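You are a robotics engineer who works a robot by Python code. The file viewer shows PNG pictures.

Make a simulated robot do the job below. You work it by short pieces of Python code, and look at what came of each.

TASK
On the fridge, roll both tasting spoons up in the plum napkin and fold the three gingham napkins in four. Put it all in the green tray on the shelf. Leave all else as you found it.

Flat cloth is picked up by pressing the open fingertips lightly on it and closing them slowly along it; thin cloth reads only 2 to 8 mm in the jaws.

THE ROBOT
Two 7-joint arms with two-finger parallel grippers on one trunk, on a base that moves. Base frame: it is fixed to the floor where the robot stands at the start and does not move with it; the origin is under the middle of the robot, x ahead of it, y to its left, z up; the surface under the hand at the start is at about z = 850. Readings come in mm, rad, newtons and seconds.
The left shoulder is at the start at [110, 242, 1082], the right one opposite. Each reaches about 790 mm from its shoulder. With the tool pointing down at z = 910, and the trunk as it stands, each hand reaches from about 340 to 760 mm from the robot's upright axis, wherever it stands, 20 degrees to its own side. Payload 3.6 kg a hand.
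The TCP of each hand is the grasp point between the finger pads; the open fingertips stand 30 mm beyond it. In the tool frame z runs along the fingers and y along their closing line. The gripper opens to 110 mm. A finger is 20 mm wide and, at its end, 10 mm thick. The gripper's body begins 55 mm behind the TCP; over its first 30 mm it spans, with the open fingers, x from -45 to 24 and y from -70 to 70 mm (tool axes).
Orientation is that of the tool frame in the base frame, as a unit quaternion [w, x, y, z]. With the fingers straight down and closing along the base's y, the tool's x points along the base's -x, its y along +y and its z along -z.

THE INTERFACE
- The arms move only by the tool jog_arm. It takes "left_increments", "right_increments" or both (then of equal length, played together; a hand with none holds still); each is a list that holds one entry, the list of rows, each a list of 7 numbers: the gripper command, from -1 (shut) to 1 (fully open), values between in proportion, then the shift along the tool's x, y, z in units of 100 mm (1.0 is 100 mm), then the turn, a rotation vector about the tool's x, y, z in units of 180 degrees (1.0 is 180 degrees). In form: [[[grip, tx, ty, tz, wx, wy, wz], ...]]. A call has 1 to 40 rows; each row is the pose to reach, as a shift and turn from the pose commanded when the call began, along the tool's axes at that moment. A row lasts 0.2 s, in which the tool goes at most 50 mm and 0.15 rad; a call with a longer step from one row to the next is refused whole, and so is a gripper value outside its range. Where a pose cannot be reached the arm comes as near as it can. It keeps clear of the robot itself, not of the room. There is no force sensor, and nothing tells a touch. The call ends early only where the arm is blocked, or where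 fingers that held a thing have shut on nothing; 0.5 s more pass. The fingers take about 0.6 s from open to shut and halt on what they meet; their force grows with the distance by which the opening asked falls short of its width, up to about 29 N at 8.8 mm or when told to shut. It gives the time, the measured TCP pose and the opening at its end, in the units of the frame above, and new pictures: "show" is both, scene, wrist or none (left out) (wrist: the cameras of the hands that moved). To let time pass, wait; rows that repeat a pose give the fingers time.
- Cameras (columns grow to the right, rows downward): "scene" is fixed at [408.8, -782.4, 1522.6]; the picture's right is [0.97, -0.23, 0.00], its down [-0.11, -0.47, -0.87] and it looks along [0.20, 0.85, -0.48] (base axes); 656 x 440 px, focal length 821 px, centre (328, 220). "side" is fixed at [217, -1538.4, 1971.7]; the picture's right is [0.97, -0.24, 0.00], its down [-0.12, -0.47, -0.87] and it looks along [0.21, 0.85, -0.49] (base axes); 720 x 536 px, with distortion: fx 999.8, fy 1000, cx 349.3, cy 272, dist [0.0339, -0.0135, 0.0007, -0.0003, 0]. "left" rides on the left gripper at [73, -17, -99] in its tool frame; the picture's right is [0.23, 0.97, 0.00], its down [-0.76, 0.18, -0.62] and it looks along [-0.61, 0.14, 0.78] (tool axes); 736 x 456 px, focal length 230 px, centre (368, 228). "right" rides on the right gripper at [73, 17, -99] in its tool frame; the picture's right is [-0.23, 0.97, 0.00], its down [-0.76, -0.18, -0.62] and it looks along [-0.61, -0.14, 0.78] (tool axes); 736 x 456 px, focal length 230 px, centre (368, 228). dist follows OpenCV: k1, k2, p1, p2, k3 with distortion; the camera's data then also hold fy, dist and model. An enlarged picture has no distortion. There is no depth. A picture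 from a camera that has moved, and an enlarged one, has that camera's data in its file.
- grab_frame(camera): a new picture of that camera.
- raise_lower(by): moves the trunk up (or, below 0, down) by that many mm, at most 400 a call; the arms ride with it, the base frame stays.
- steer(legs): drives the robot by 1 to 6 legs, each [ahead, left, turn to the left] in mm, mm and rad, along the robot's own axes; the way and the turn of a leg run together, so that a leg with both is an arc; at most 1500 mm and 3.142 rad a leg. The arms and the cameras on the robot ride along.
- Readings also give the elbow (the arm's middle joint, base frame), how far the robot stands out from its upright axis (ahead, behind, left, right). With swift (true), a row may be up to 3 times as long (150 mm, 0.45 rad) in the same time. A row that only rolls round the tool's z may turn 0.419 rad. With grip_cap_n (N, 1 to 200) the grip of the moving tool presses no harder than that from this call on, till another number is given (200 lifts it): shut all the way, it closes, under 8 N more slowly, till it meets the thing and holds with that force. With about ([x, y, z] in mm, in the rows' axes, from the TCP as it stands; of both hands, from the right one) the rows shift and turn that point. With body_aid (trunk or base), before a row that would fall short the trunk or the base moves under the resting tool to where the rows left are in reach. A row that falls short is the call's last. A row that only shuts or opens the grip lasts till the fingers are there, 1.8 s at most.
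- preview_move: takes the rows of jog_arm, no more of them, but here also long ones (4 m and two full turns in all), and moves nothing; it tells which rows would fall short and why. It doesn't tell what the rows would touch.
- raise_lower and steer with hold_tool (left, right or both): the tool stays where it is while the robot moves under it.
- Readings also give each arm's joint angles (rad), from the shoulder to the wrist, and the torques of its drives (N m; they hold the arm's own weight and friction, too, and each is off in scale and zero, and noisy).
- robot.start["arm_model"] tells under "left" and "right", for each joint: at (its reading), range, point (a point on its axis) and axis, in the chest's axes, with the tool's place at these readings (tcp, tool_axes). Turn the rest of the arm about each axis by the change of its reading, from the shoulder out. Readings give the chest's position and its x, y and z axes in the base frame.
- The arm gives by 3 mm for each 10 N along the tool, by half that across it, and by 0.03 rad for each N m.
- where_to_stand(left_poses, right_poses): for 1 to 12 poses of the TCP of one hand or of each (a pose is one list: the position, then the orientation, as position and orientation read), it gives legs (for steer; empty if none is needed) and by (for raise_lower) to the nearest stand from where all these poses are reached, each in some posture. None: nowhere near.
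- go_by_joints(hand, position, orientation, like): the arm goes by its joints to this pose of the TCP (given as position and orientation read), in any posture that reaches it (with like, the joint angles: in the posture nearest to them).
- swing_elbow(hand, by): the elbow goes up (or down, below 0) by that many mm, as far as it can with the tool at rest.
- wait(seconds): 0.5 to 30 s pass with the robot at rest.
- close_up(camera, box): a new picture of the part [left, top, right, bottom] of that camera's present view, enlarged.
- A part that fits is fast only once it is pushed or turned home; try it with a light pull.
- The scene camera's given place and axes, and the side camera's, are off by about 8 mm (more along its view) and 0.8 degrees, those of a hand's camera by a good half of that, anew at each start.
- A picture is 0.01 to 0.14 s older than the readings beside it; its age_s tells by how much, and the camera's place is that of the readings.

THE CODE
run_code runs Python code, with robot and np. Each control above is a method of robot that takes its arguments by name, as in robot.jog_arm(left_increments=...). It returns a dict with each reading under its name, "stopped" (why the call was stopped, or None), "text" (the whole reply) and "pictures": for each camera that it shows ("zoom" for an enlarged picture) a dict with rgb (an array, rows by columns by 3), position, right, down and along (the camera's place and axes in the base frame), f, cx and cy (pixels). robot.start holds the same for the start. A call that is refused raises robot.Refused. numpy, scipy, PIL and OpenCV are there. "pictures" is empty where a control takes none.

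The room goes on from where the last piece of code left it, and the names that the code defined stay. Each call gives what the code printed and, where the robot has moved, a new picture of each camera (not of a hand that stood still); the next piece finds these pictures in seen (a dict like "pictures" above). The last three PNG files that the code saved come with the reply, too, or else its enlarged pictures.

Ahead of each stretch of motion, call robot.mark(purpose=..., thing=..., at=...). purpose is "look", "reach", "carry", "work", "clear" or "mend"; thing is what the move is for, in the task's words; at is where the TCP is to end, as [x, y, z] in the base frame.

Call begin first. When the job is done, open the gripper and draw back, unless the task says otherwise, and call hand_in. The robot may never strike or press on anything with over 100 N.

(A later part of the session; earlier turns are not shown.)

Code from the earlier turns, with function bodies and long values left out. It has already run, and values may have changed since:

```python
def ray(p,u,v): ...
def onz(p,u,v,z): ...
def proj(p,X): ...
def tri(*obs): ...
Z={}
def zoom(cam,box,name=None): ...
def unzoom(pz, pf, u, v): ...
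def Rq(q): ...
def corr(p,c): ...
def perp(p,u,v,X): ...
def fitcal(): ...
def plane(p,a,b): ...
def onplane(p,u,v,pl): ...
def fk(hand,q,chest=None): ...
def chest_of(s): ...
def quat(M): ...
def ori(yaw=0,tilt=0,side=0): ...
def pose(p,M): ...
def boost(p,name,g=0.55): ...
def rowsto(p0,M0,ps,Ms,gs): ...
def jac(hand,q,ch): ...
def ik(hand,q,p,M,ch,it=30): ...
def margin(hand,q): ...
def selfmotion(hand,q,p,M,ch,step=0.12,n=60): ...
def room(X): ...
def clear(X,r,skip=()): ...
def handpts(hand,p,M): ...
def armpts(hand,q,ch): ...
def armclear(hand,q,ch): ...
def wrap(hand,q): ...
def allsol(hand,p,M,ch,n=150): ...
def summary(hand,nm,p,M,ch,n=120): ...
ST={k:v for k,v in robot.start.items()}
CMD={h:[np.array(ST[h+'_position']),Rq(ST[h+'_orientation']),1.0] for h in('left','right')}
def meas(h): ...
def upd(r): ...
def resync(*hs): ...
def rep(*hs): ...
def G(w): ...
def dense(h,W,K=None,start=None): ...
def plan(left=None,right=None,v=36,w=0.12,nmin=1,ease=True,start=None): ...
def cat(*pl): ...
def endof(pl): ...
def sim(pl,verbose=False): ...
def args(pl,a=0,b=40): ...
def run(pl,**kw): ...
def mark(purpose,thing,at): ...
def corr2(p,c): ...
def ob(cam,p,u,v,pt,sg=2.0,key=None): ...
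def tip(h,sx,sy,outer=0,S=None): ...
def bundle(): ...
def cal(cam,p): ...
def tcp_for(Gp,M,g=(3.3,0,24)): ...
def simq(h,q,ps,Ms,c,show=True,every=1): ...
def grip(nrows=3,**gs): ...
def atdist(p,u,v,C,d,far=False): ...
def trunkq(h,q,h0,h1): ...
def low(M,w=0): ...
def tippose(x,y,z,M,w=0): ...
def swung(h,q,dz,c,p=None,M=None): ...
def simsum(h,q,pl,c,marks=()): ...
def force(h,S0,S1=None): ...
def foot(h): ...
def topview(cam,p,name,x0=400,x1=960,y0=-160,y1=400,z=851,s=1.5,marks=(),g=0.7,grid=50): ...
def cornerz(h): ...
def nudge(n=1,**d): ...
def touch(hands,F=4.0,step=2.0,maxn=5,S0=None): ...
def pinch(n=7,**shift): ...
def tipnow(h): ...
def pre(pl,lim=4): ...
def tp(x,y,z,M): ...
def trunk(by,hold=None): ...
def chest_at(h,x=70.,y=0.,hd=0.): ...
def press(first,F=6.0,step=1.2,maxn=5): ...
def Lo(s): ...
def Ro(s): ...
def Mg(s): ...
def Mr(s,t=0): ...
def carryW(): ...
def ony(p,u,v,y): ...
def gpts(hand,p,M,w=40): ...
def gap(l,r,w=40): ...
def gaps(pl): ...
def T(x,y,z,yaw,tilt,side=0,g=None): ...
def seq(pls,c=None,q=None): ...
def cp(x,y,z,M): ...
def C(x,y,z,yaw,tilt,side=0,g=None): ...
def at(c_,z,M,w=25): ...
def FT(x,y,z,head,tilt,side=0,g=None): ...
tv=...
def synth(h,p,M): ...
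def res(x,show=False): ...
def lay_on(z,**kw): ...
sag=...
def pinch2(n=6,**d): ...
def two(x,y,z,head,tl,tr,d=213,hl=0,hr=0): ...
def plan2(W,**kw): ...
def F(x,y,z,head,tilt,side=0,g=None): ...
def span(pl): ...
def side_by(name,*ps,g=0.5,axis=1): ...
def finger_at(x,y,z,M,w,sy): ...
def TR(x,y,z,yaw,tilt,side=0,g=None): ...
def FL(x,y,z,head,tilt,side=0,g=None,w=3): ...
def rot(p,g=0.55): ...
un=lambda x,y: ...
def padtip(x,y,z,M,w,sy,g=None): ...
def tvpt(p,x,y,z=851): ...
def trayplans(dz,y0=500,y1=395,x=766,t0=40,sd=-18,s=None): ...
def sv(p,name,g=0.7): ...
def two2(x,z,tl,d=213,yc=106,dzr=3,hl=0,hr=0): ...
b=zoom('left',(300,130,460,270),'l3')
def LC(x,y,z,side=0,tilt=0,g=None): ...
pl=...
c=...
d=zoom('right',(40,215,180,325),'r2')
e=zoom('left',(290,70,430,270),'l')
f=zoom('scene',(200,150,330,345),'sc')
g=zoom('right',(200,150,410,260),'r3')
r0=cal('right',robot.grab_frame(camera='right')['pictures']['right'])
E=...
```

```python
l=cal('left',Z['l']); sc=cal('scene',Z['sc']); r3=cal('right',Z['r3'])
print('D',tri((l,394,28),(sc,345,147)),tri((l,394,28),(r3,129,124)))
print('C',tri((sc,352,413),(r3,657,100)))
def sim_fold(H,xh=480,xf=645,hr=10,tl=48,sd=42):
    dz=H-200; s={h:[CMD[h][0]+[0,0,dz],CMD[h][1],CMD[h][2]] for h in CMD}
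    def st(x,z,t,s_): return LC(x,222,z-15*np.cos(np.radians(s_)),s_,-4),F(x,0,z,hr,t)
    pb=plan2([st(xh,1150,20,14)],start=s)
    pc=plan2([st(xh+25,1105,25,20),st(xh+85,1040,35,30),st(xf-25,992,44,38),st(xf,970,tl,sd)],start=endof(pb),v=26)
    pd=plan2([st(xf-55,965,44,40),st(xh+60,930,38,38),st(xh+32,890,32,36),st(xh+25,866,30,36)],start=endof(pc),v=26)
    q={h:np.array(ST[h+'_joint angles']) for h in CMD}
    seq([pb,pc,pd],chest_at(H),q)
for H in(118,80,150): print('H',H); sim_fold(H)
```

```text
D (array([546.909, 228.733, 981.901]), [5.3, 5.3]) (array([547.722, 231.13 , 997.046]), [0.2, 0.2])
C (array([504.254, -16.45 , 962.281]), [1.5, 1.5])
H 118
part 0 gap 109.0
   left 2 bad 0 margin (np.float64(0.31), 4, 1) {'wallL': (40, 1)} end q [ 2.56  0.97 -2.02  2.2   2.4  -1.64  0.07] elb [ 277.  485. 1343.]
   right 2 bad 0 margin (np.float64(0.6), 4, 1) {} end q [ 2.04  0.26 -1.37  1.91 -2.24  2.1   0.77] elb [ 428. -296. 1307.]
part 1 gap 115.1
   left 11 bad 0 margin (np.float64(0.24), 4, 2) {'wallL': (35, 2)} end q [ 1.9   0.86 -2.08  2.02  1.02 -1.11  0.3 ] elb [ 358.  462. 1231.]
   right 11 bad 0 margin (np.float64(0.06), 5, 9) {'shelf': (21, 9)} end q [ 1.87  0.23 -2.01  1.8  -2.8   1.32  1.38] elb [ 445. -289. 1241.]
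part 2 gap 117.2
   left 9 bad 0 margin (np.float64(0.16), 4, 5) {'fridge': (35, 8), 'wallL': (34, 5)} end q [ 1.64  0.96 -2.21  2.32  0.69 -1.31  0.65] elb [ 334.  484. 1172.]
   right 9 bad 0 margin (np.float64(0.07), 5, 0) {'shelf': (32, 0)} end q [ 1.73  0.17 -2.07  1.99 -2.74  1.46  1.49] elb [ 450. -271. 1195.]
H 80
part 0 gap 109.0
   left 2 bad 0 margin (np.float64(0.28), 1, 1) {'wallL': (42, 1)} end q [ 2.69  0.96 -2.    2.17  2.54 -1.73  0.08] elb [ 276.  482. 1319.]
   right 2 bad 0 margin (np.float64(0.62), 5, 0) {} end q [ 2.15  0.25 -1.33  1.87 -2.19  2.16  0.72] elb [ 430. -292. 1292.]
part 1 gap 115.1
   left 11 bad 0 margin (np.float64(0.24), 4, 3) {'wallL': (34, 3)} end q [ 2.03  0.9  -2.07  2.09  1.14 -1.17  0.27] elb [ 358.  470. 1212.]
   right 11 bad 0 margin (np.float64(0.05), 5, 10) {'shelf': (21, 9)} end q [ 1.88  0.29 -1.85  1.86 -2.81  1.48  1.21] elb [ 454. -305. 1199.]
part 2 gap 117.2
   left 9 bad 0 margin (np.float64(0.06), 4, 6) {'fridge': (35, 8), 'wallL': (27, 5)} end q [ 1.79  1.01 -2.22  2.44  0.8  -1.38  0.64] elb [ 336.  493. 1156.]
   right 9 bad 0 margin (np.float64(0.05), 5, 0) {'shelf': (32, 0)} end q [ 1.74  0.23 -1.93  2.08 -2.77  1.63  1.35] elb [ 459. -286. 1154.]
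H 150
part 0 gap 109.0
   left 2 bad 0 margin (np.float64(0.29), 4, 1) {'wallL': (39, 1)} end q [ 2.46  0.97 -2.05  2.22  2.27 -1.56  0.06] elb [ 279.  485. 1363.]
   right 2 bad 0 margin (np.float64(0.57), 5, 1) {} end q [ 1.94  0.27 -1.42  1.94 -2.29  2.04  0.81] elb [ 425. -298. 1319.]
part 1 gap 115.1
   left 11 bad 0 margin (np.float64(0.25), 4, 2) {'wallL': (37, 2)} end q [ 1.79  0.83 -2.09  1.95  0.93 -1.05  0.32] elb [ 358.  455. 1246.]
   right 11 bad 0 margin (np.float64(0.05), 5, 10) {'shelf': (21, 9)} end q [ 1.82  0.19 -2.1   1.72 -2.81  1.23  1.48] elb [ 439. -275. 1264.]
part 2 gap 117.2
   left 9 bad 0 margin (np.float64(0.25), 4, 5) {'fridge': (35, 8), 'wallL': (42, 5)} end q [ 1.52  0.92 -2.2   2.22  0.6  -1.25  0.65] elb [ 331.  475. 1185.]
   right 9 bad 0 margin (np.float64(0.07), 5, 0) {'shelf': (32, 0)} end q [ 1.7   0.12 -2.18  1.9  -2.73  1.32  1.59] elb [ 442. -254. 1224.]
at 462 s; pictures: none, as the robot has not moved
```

```python
def st(x,z,t,s_,lt=0,hr=0,yl=224,yr=0): return LC(x,yl,z-12*np.cos(np.radians(s_)),s_,lt),F(x,yr,z,hr,t)
for H in(200,165):
    print('H',H); dz=H-200; s={h:[CMD[h][0]+[0,0,dz],CMD[h][1],CMD[h][2]] for h in CMD}
    pb=plan2([st(470,1180,2,-8,6),st(450,1135,-15,-25,14)],start=s)
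    pc=plan2([st(500,1108,-3,-12,12),st(565,1045,22,15,8,10),st(612,995,40,35,4,15),st(635,970,45,40,2,15)],start=endof(pb),v=26)
    pd=plan2([st(580,965,42,40,0,15),st(525,930,36,38,0,10),st(497,890,32,36,0,5),st(490,866,30,36,0,5)],start=endof(pc),v=26)
    q={h:np.array(ST[h+'_joint angles']) for h in CMD}
    seq([pb,pc,pd],chest_at(H),q)
```

```text
H 200
part 0 gap 69.8
   left 8 bad 0 margin (np.float64(-0.02), 5, 7) {} end q [ 2.1   0.59 -2.09  1.73  2.88 -2.12  0.18] elb [ 368.  394. 1393.]
   right 8 bad 0 margin (np.float64(0.59), 2, 7) {} end q [ 1.71  0.19 -1.47  1.54 -2.    2.16  0.64] elb [ 427. -273. 1309.]
part 1 gap 70.3
   left 12 bad 0 margin (np.float64(0.07), 5, 0) {'shelf': (43, 5)} end q [ 1.47  0.8  -1.86  1.84  0.91 -1.21  0.2 ] elb [ 349.  445. 1236.]
   right 12 bad 0 margin (np.float64(0.05), 5, 10) {'shelf': (17, 9)} end q [ 1.69  0.19 -2.13  1.63 -2.81  1.07  1.45] elb [ 427. -277. 1284.]
part 2 gap 110.9
   left 9 bad 0 margin (np.float64(0.35), 4, 5) {'fridge': (39, 8)} end q [ 1.18  0.9  -1.97  2.09  0.54 -1.33  0.55] elb [ 303.  468. 1178.]
   right 9 bad 0 margin (np.float64(0.05), 5, 0) {'shelf': (31, 0)} end q [ 1.58  0.03 -2.28  1.78 -2.77  1.29  1.74] elb [ 426. -229. 1246.]
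H 165
part 0 gap 69.8
   left 8 bad 0 margin (np.float64(-0.12), 5, 7) {} end q [ 2.26  0.57 -2.16  1.75  2.98 -2.12  0.16] elb [ 362.  390. 1391.]
   right 8 bad 0 margin (np.float64(0.59), 2, 6) {} end q [ 1.8   0.19 -1.43  1.55 -1.98  2.23  0.63] elb [ 433. -272. 1295.]
part 1 gap 70.3
   left 12 bad 0 margin (np.float64(-0.04), 5, 0) {'shelf': (43, 5)} end q [ 1.64  0.82 -1.94  1.93  1.   -1.24  0.24] elb [ 357.  451. 1233.]
   right 12 bad 0 margin (np.float64(0.05), 5, 9) {'shelf': (17, 9)} end q [ 1.72  0.26 -2.01  1.72 -2.8   1.19  1.31] elb [ 433. -295. 1253.]
part 2 gap 110.9
   left 9 bad 0 margin (np.float64(0.24), 4, 5) {'fridge': (39, 8), 'wallL': (42, 5)} end q [ 1.35  0.92 -2.07  2.22  0.62 -1.39  0.61] elb [ 318.  475. 1172.]
   right 9 bad 0 margin (np.float64(0.06), 5, 8) {'shelf': (31, 0)} end q [ 1.6   0.11 -2.15  1.89 -2.81  1.44  1.61] elb [ 435. -251. 1214.]
at 462 s; pictures: none, as the robot has not moved
```

```python
pb=plan2([st(475,1185,3,-4,4,yl=220),st(455,1140,-14,-19,10)],v=22)
if pre(pb):
    mark('work','blue gingham napkin',pb['left'][0][-1]); run(pb)
    f=zoom('scene',(150,100,350,430),'sc'); g=zoom('right',(90,120,430,330),'r3'); side_by('b.png',f,g)
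```

```text
sim left 7 margin (0.08, 5, 6) {} end q [ 2.25  0.59 -2.24  1.8   2.78 -1.86 -0.03] elb [ 347.  396. 1426.]
sim right 7 margin (0.59, 2, 6) {} end q [ 1.73  0.19 -1.47  1.52 -2.01  2.17  0.62] elb [ 424. -271. 1315.]
left p [ 464.4  218.5 1157.8] err [-0.4 -0.6  1.2] rot 0.003 w 2.0 q [ 2.22  0.61 -2.18  1.8   2.77 -1.9   0.02] elb [ 348.  401. 1418.] ('shelf', 92)
right p [ 471.5   -0.2 1166.3] err [-0.5 -0.2 -0.4] rot 0.005 w 1.7 q [ 1.73  0.19 -1.48  1.52 -2.    2.15  0.62] elb [ 423. -272. 1316.] ('shelf', 68)
t 463.9 chest [93.7, 0.1, 1287.7] base [70.2, -1.0, 0.0]
at 465 s; pictures: scene, right, left, side, b.png
```

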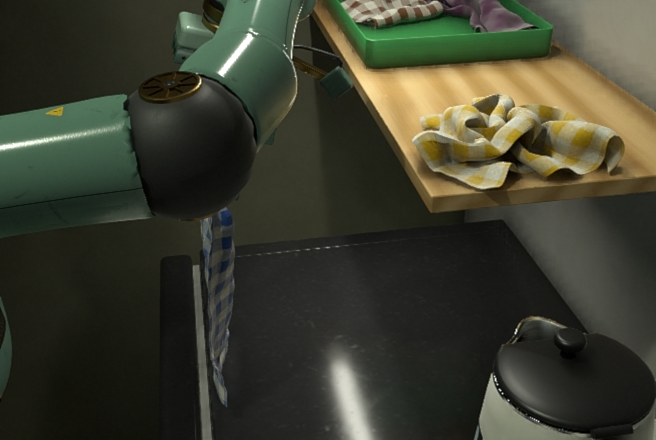

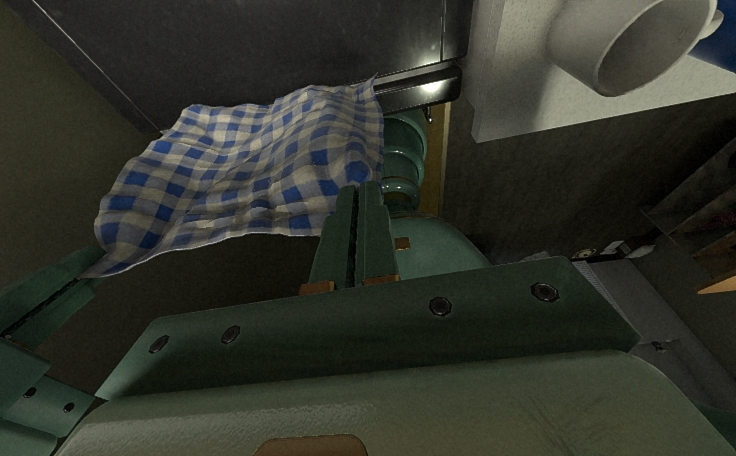

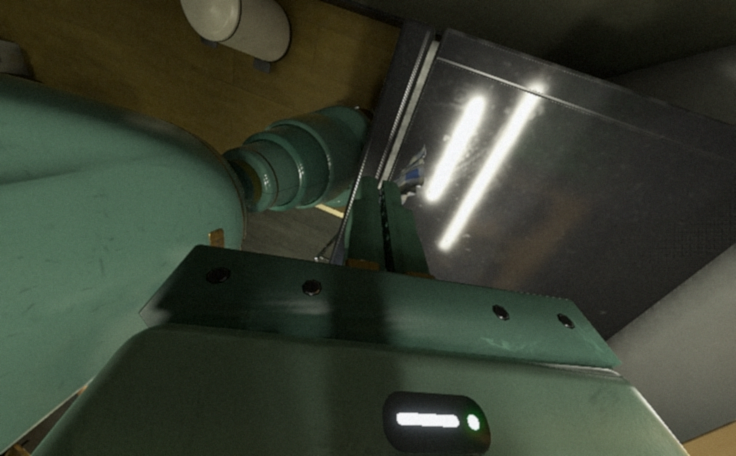

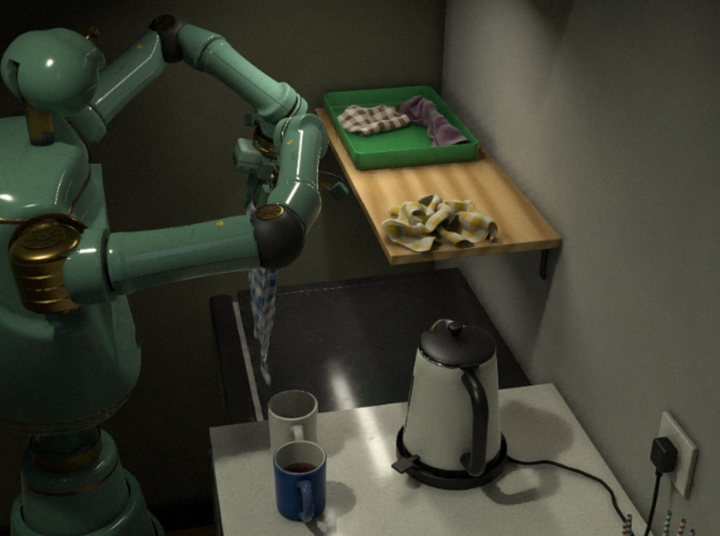

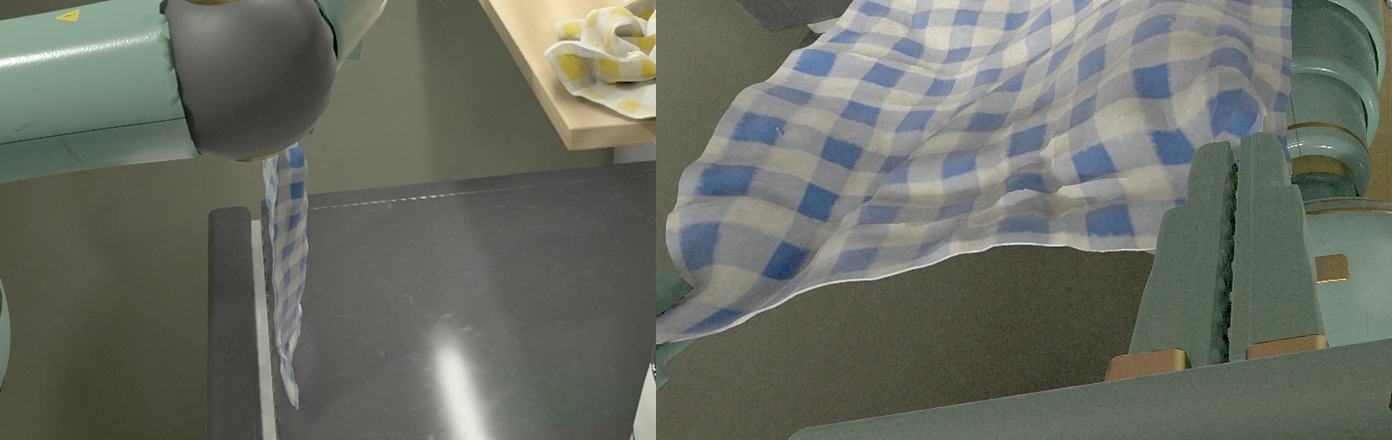

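```python
g=zoom('right',(150,60,400,170),'r3'); e=zoom('left',(385,130,455,200),'l'); f=zoom('scene',(185,290,265,420),'sc')
side_by('b.png',g,e); sv(f,'a.png')
P={c:cal(c,robot.grab_frame(camera=c)['pictures'][c]) for c in('left','right','scene')}
print('D',tri((P['left'],425,146),(P['right'],190,104)))
print('C',tri((P['scene'],226,407),(P['right'],376,75)))
```

```text
D (array([469.796, 238.513, 887.911]), [1.7, 1.7])
C (array([439.306, -25.164, 875.044]), [2.8, 2.8])
at 466 s; pictures: b.png, a.png
```

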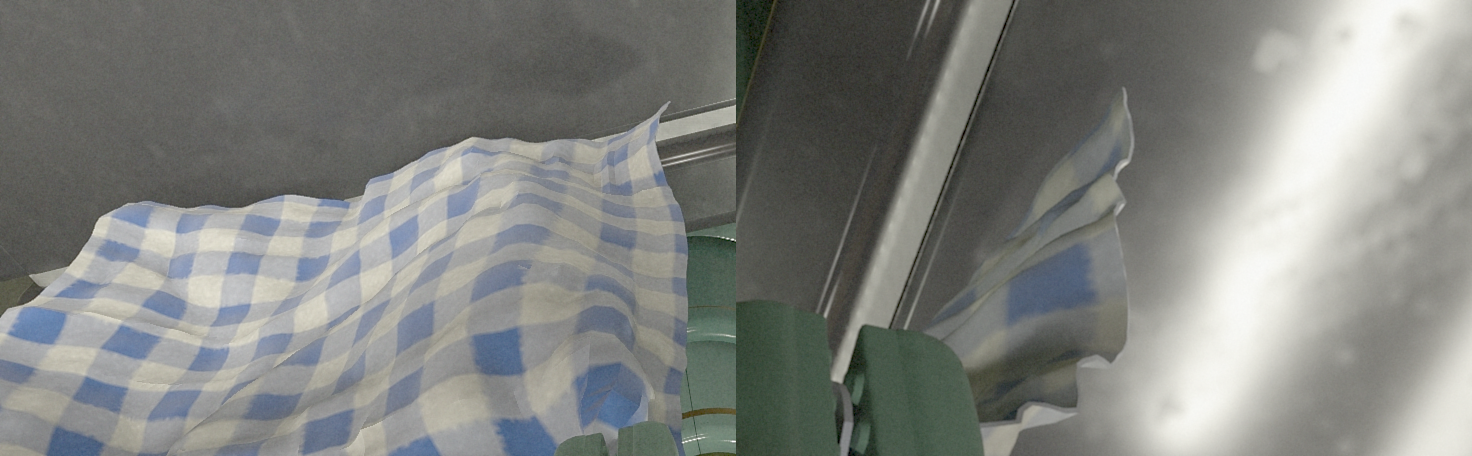

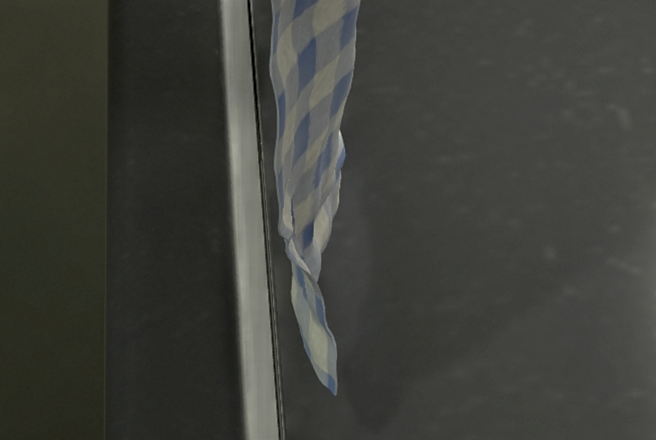

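```python
def st(x,z,t,s_,lt=0,hr=0,yl=224,yr=0,dl=18): return LC(x,yl,z-dl*np.cos(np.radians(s_)),s_,lt),F(x,yr,z,hr,t)
pc=plan2([st(505,1112,-2,-10,9,3),st(562,1058,20,12,7,12),st(610,1000,38,30,4,20),st(637,968,45,38,2,22)],v=38,w=0.145)
print(gaps(pc),len(pc['left'][0]))
if pre(pc):
    run(pc)
    tv(430,700,-70,290,s=2.0,name='a.png')
    f=zoom('side',(220,250,400,400),'s'); g=zoom('scene',(170,220,430,430),'sc'); side_by('b.png',f,g)
```

```text
79.9 10
sim left 10 margin (0.17, 5, 0) {'shelf': (40, 4)} end q [ 1.63  0.72 -2.07  1.79  0.95 -1.09  0.25] elb [ 363.  429. 1268.]
sim right 10 margin (0.05, 5, 9) {'shelf': (12, 7)} end q [ 1.61  0.27 -2.04  1.62 -2.81  0.98  1.27] elb [ 420. -300. 1263.]
left p [617.7 221.9 978.6] err [-0.8 -1.3  1.2] rot 0.005 w 2.0 q [ 1.62  0.73 -2.06  1.8   0.95 -1.11  0.25] elb [ 362.  431. 1266.] ('shelf', 70)
right p [623.2  -5.1 995.5] err [-0.7  0.2 -0.8] rot 0.006 w 1.7 q [ 1.49  0.32 -1.87  1.62 -2.86  1.07  1.11] elb [ 413. -313. 1231.] ('shelf', 21)
t 468.5 chest [93.6, 0.1, 1286.7] base [70.2, -1.0, 0.0]
at 469 s; pictures: scene, right, left, side, a.png, b.png
```

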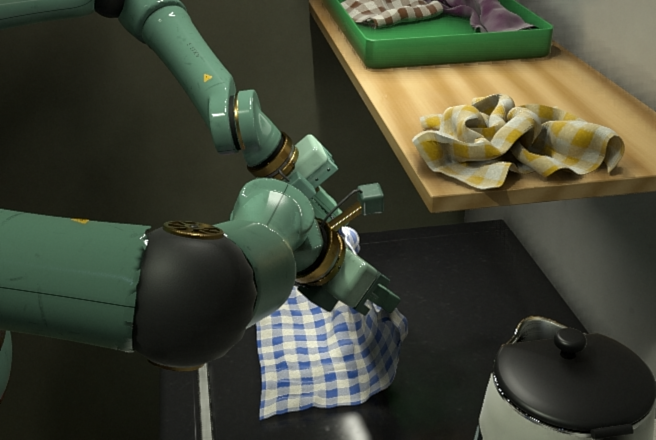

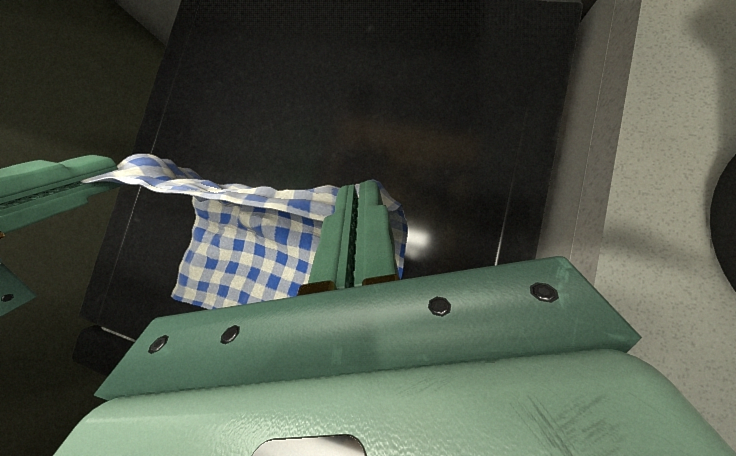

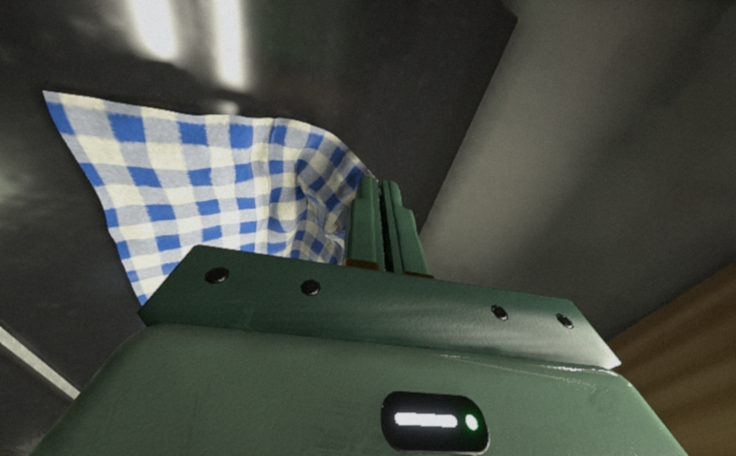

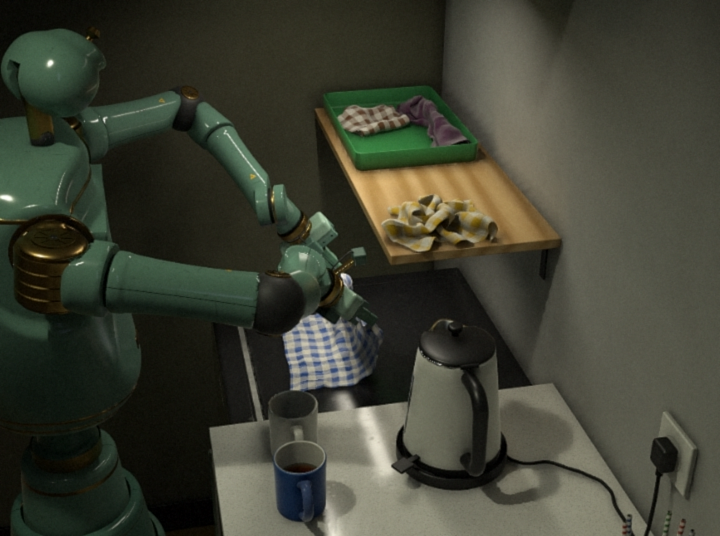

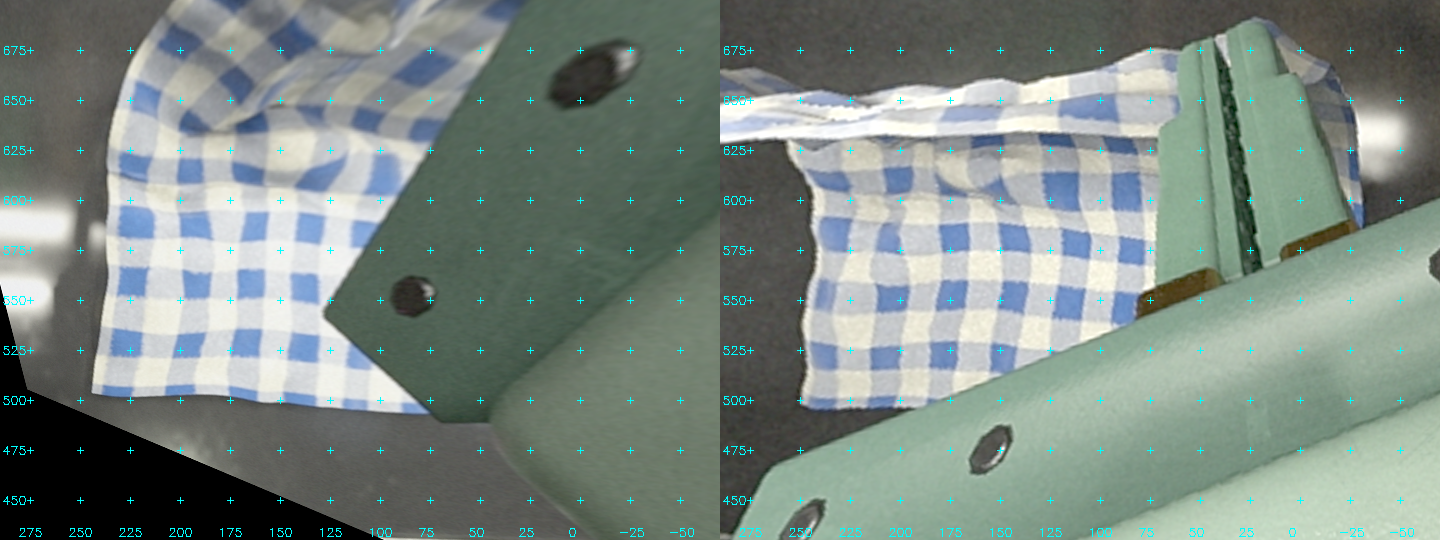

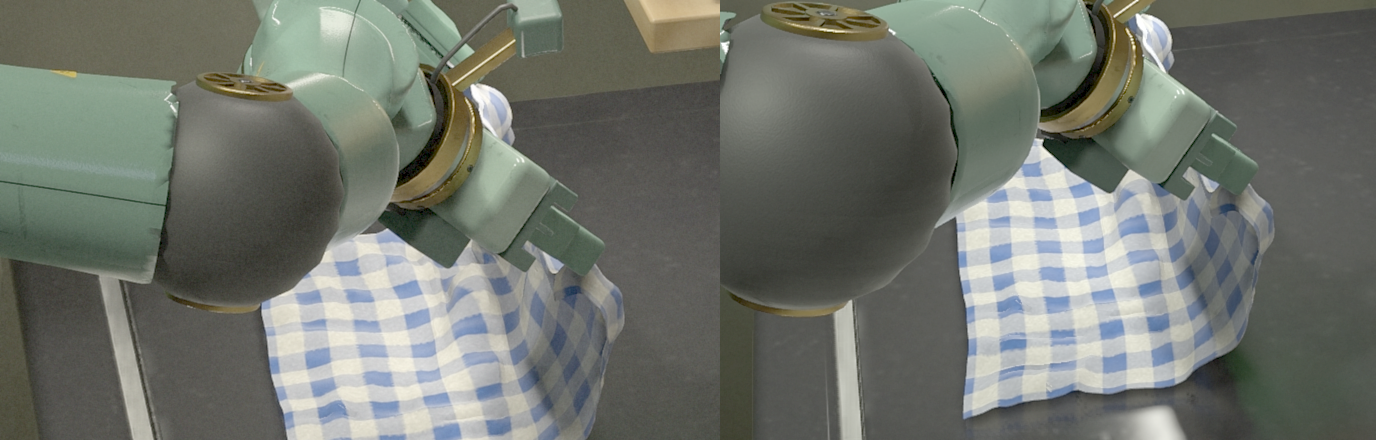

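```python
sc=cal('scene',Z['sc']); print('C',onz(sc,243,417,849).round())
def lr(xl,xr,z,t,s_,lt=0,hr=0,yl=226,yr=0,dl=14): return LC(xl,yl,z-dl,s_,lt),F(xr,yr,z,hr,t)
pd=plan2([lr(632,624,948,44,38,2,20),lr(595,578,935,41,38,2,14),lr(555,532,912,37,38,1,8,dl=10),lr(535,506,884,33,38,0,3,yl=228,yr=-1,dl=6)],v=26)
print(gaps(pd))
if pre(pd):
    run(pd)
    tv(430,700,-70,290,s=2.0,name='a.png')
    f=zoom('left',(150,60,480,300),'l'); g=zoom('right',(200,60,500,290),'r'); side_by('b.png',f,g)
```

```text
C [479. -27. 849.]
113.4
sim left 8 margin (0.46, 3, 7) {} end q [ 1.39  0.84 -2.1   2.01  0.59 -1.22  0.56] elb [ 329.  457. 1213.]
sim right 8 margin (0.05, 5, 0) {'shelf': (33, 0)} end q [ 1.66 -0.01 -2.32  1.78 -2.74  1.28  1.82] elb [ 425. -218. 1270.]
left p [516.3 227.3 902.4] err [-0.2 -0.7  0.8] rot 0.007 w 2.0 q [ 1.39  0.83 -2.11  2.02  0.6  -1.23  0.56] elb [ 330.  456. 1215.] ('fridge', 59)
right p [497.2  -0.9 913.9] err [-0.9  0.5 -0.7] rot 0.005 w 1.7 q [ 1.56  0.07 -2.21  1.78 -2.83  1.38  1.68] elb [ 423. -239. 1243.] ('fridge', 91)
t 471.0 chest [93.9, 0.2, 1287.6] base [70.2, -1.0, 0.0]
at 471 s; pictures: scene, right, left, side, a.png, b.png
```

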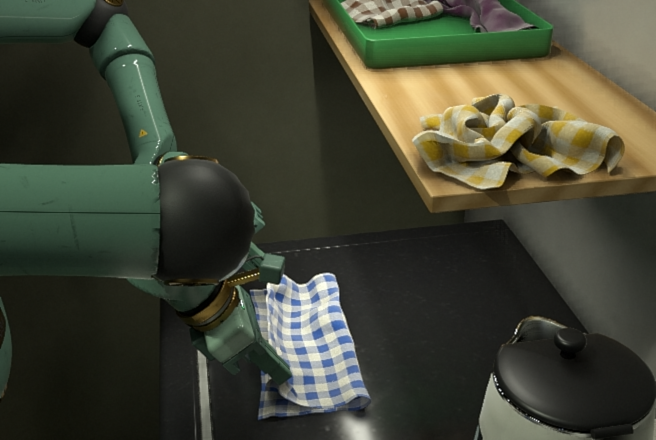

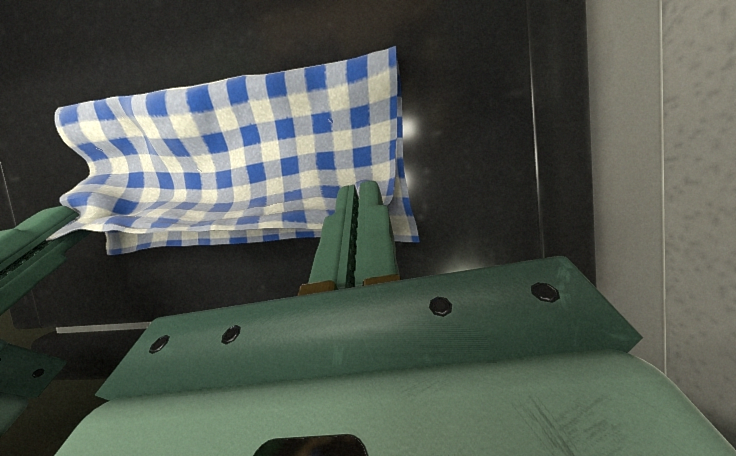

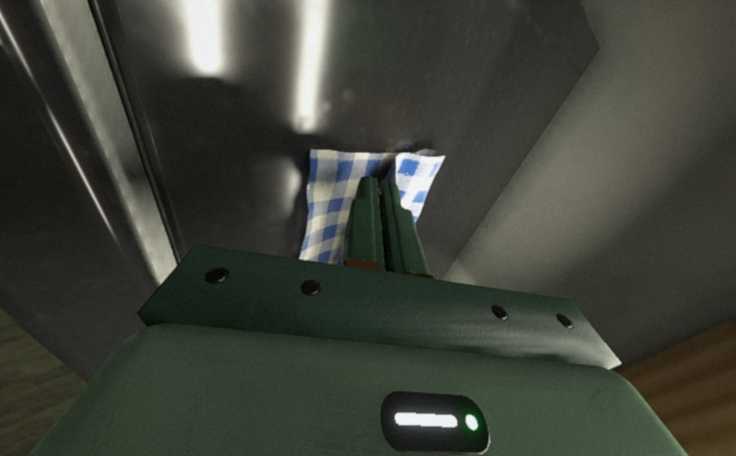

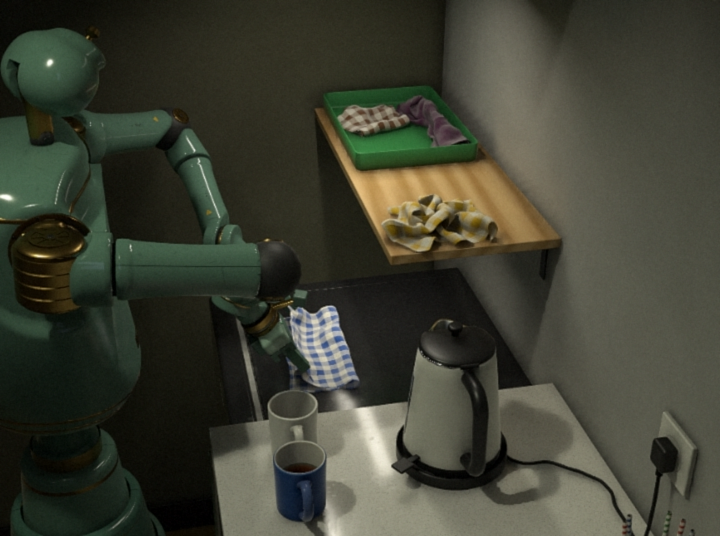

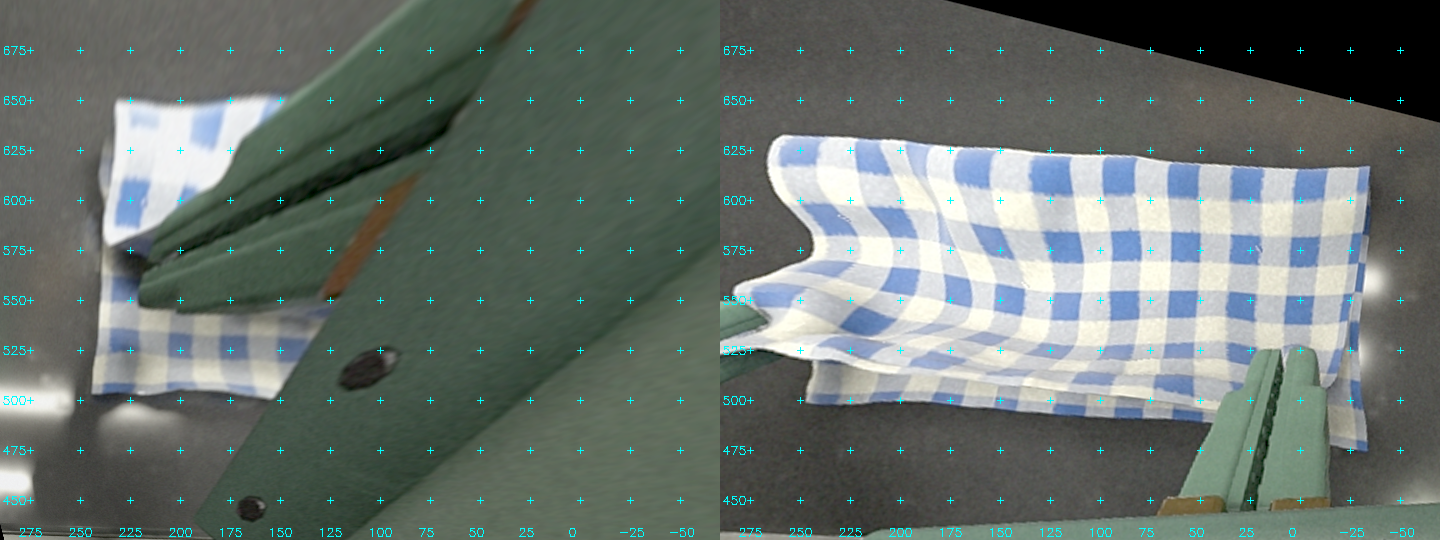

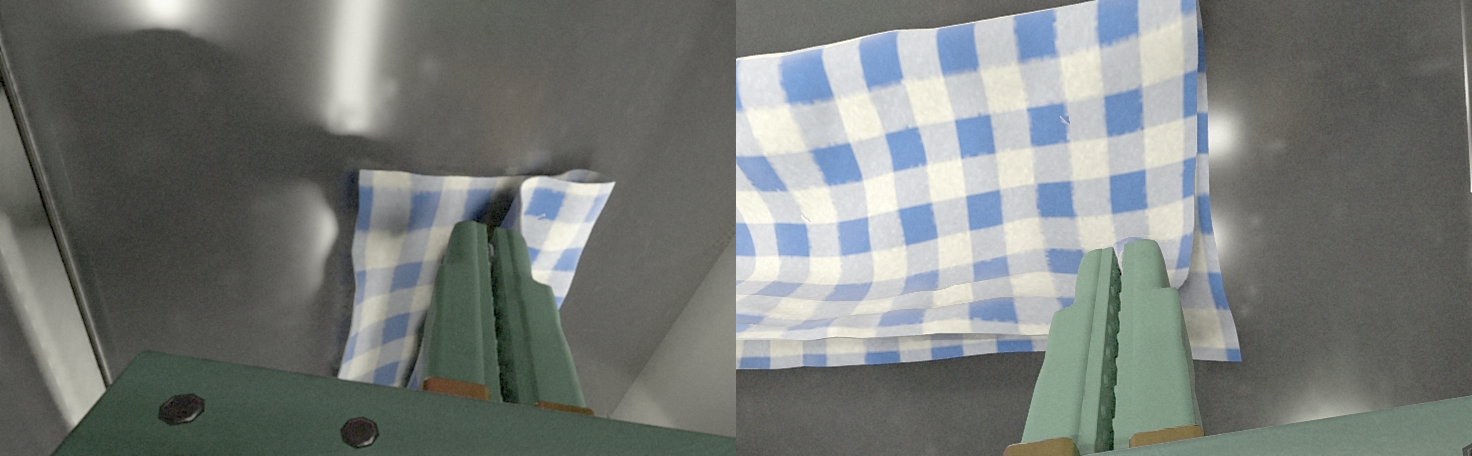

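```python
pl=plan2([(LC(526,230,864,38,0),F(497,-1,866,2,33)),(LC(522,231,856,38,0),F(492,-2,853,0,33))],v=14)
if pre(pl):
    run(pl); sag()
    g=zoom('right',(0,60,450,290),'r'); sv(g,'b.png')
    Ml=CMD['left'][1]; sy=1 if Ml[2,1]<0 else -1; print(Ml.round(2),sy)
    a=CMD['left'][0]-Ml@[0,sy*7,0]
    mark('clear','blue gingham napkin',(520,200,930))
    p1=plan(left=[(a,Ml,G(16))],right=[F(492,-15,853,0,33,g=G(27))],nmin=4,ease=False)
    p2=plan(left=[(a+[-22,14,10],Ml,G(18)),(a+[-30,22,45],Ml,G(22))],right=[F(489,-19,875,0,33,g=G(28)),F(490,-25,915,4,33,g=G(34))],v=22,start=endof(p1))
    pl=cat(p1,p2)
    if pre(pl):
        run(pl); tv(430,700,-70,290,s=2.0,name='a.png')
```

```text
sim left 4 margin (0.44, 3, 2) {'fridge': (35, 3)} end q [ 1.33  0.83 -2.12  1.99  0.51 -1.21  0.61] elb [ 325.  456. 1201.]
sim right 4 margin (0.05, 5, 1) {} end q [ 1.57 -0.04 -2.34  1.73 -2.81  1.32  1.88] elb [ 422. -208. 1242.]
left p [503.  230.5 880.7] err [-0.5 -0.5  1.1] rot 0.006 w 2.0 q [ 1.33  0.84 -2.12  2.    0.52 -1.23  0.61] elb [ 325.  457. 1200.] ('fridge', 36)
right p [483.4  -1.2 883.8] err [-0.6  0.8  0.2] rot 0.006 w 1.7 q [ 1.52  0.01 -2.28  1.74 -2.86  1.38  1.8 ] elb [ 421. -223. 1227.] ('fridge', 61)
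t 472.2 chest [94.2, 0.4, 1286.1] base [70.3, -1.0, 0.0]
left cmd 849.2 meas 850.3
right cmd 853.0 meas 853.1
[[-0.    0.79  0.62]
 [ 1.    0.    0.  ]
 [ 0.    0.62 -0.79]] -1
sim left 9 margin (0.31, 4, 8) {'fridge': (36, 0), 'wallL': (33, 8)} end q [ 1.43  1.   -2.14  2.21  0.58 -1.28  0.55] elb [ 296.  491. 1230.]
sim right 9 margin (0.05, 5, 2) {} end q [ 1.78  0.04 -2.35  1.96 -2.74  1.28  1.89] elb [ 426. -234. 1308.]
left p [478.  253.  930.1] err [-1.  -0.   1.2] rot 0.004 w 22.8 q [ 1.43  1.   -2.14  2.21  0.57 -1.28  0.56] elb [ 295.  491. 1231.] ('wallL', 33)
right p [480.9 -25.4 945.3] err [-1.2  0.2 -0.3] rot 0.003 w 33.7 q [ 1.71  0.11 -2.27  1.96 -2.8   1.37  1.78] elb [ 426. -253. 1288.] ('counter', 97)
t 474.5 chest [93.5, 0.2, 1287.8] base [70.3, -1.0, 0.0]
at 475 s; pictures: scene, right, left, side, b.png, a.png
```

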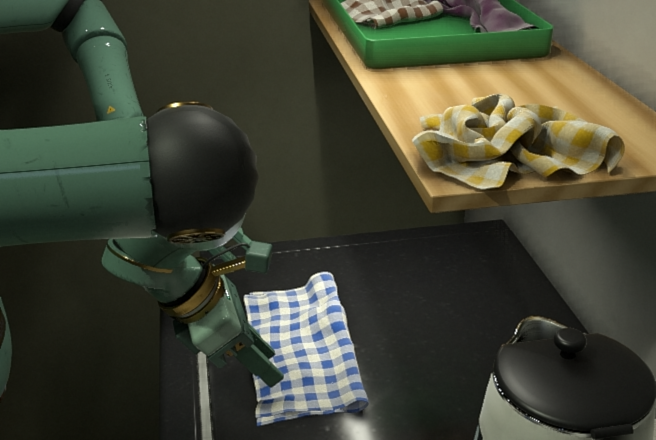

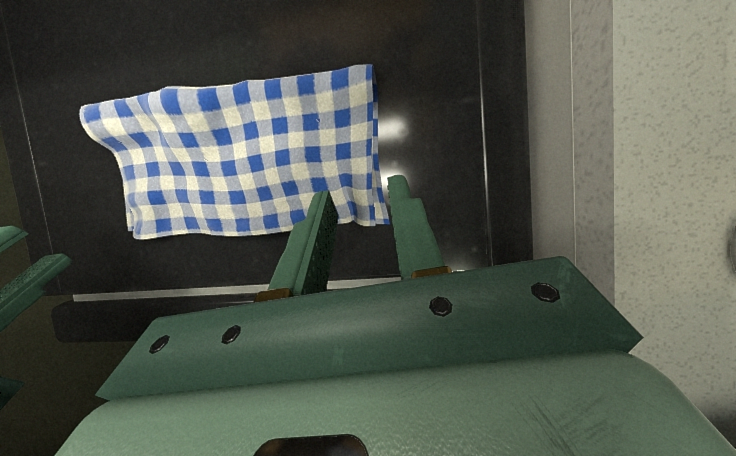

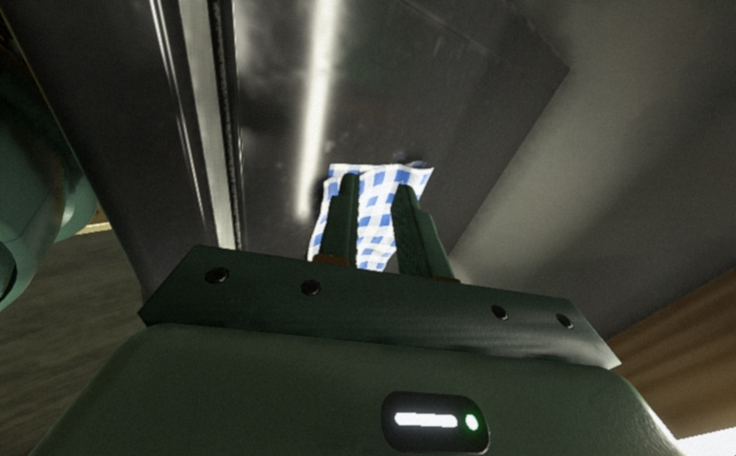

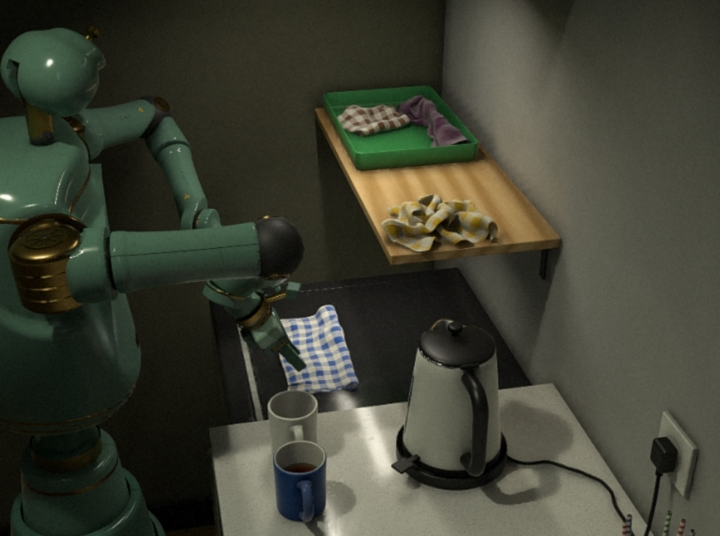

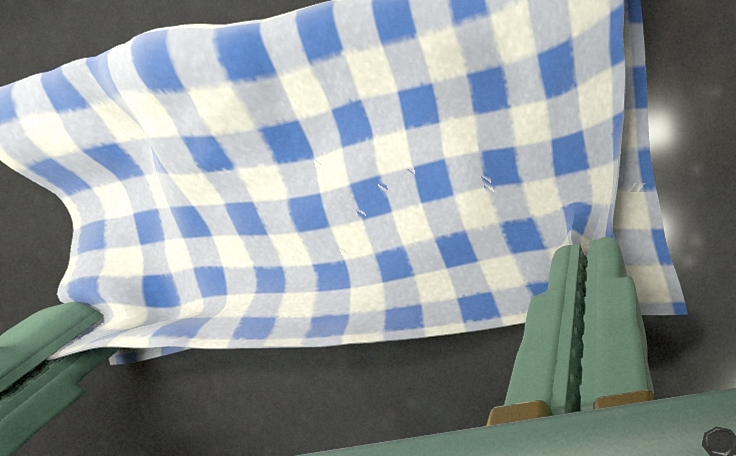

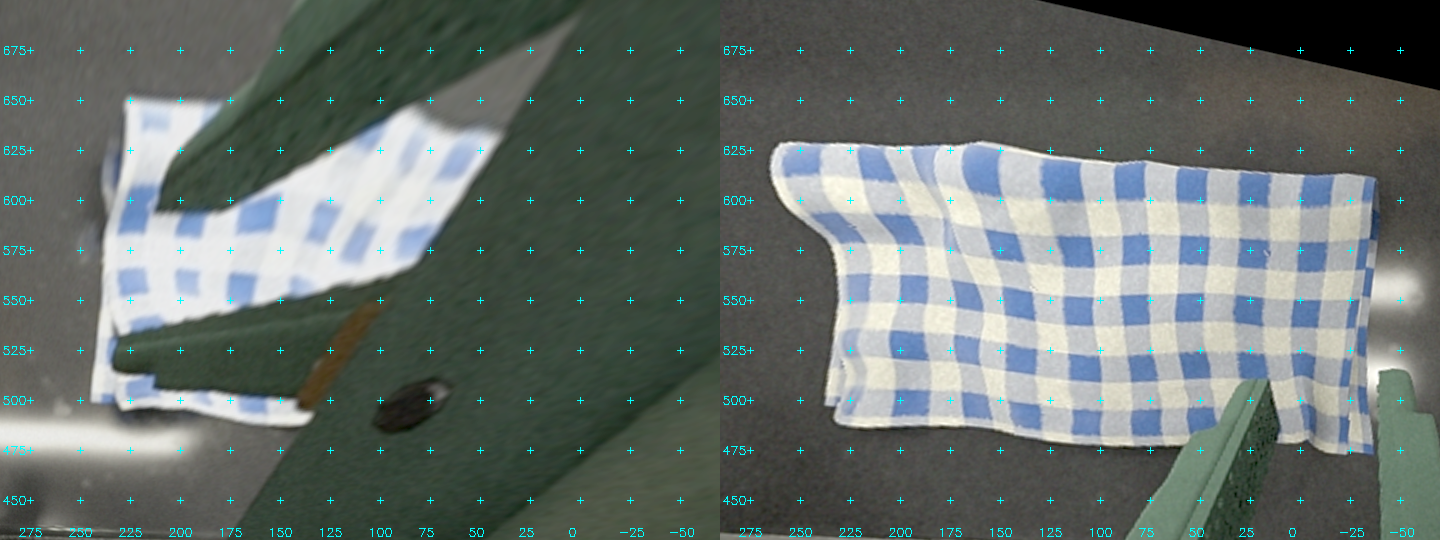

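```python
pl=plan(left=[FT(505,225,935,68,8,28,g=G(30)),FT(520,180,940,42,18,16,g=G(44)),FT(540,135,925,15,27,5,g=G(58)),F(551,104,885,-3,30,0,g=G(64))],
        right=[F(495,-70,975,6,33,g=G(32)),F(510,-140,1065,8,33,g=G(30)),F(530,-195,1160,8,34,g=G(28)),FT(545,-215,1235,8,34,g=G(28))],v=38,w=0.14)
p2=plan(left=[F(553,103,849,-3,30,0,g=G(64))],right=[FT(545,-215,1235,8,34)],v=16,start=endof(pl)); pl=cat(pl,p2)
print(gaps(pl))
if pre(pl):
    mark('reach','blue gingham napkin',pl['left'][0][-1]); run(pl); sag()
    tv(430,700,-70,290,s=2.0,name='a.png')
```

```text
166.3
sim left 18 margin (0.21, 3, 17) {'wallL': (34, 0)} end q [ 1.59  0.28 -2.35  1.71  0.93 -1.03 -0.9 ] elb [ 417.  309. 1250.]
sim right 18 margin (0.07, 5, 0) {} end q [ 2.62  0.85 -2.27  2.15 -1.87  1.21  0.74] elb [ 253. -462. 1460.]
left p [546.1 103.  881.1] err [-0.6 -0.3  1.1] rot 0.004 w 63.7 q [ 1.48  0.38 -2.18  1.72  0.94 -1.15 -1.02] elb [ 405.  335. 1220.] ('fridge', 62)
right p [ 527.6 -217.3 1259.9] err [-0.8  0.   0. ] rot 0.002 w 27.7 q [ 2.52  0.9  -2.14  2.15 -1.94  1.32  0.71] elb [ 261. -471. 1439.] ('kettle', 177)
t 478.4 chest [93.6, 0.0, 1287.1] base [70.3, -1.0, 0.0]
left cmd 849.0 meas 850.1
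right cmd 1229.4 meas 1229.4
at 478 s; pictures: scene, right, left, side, a.png
```

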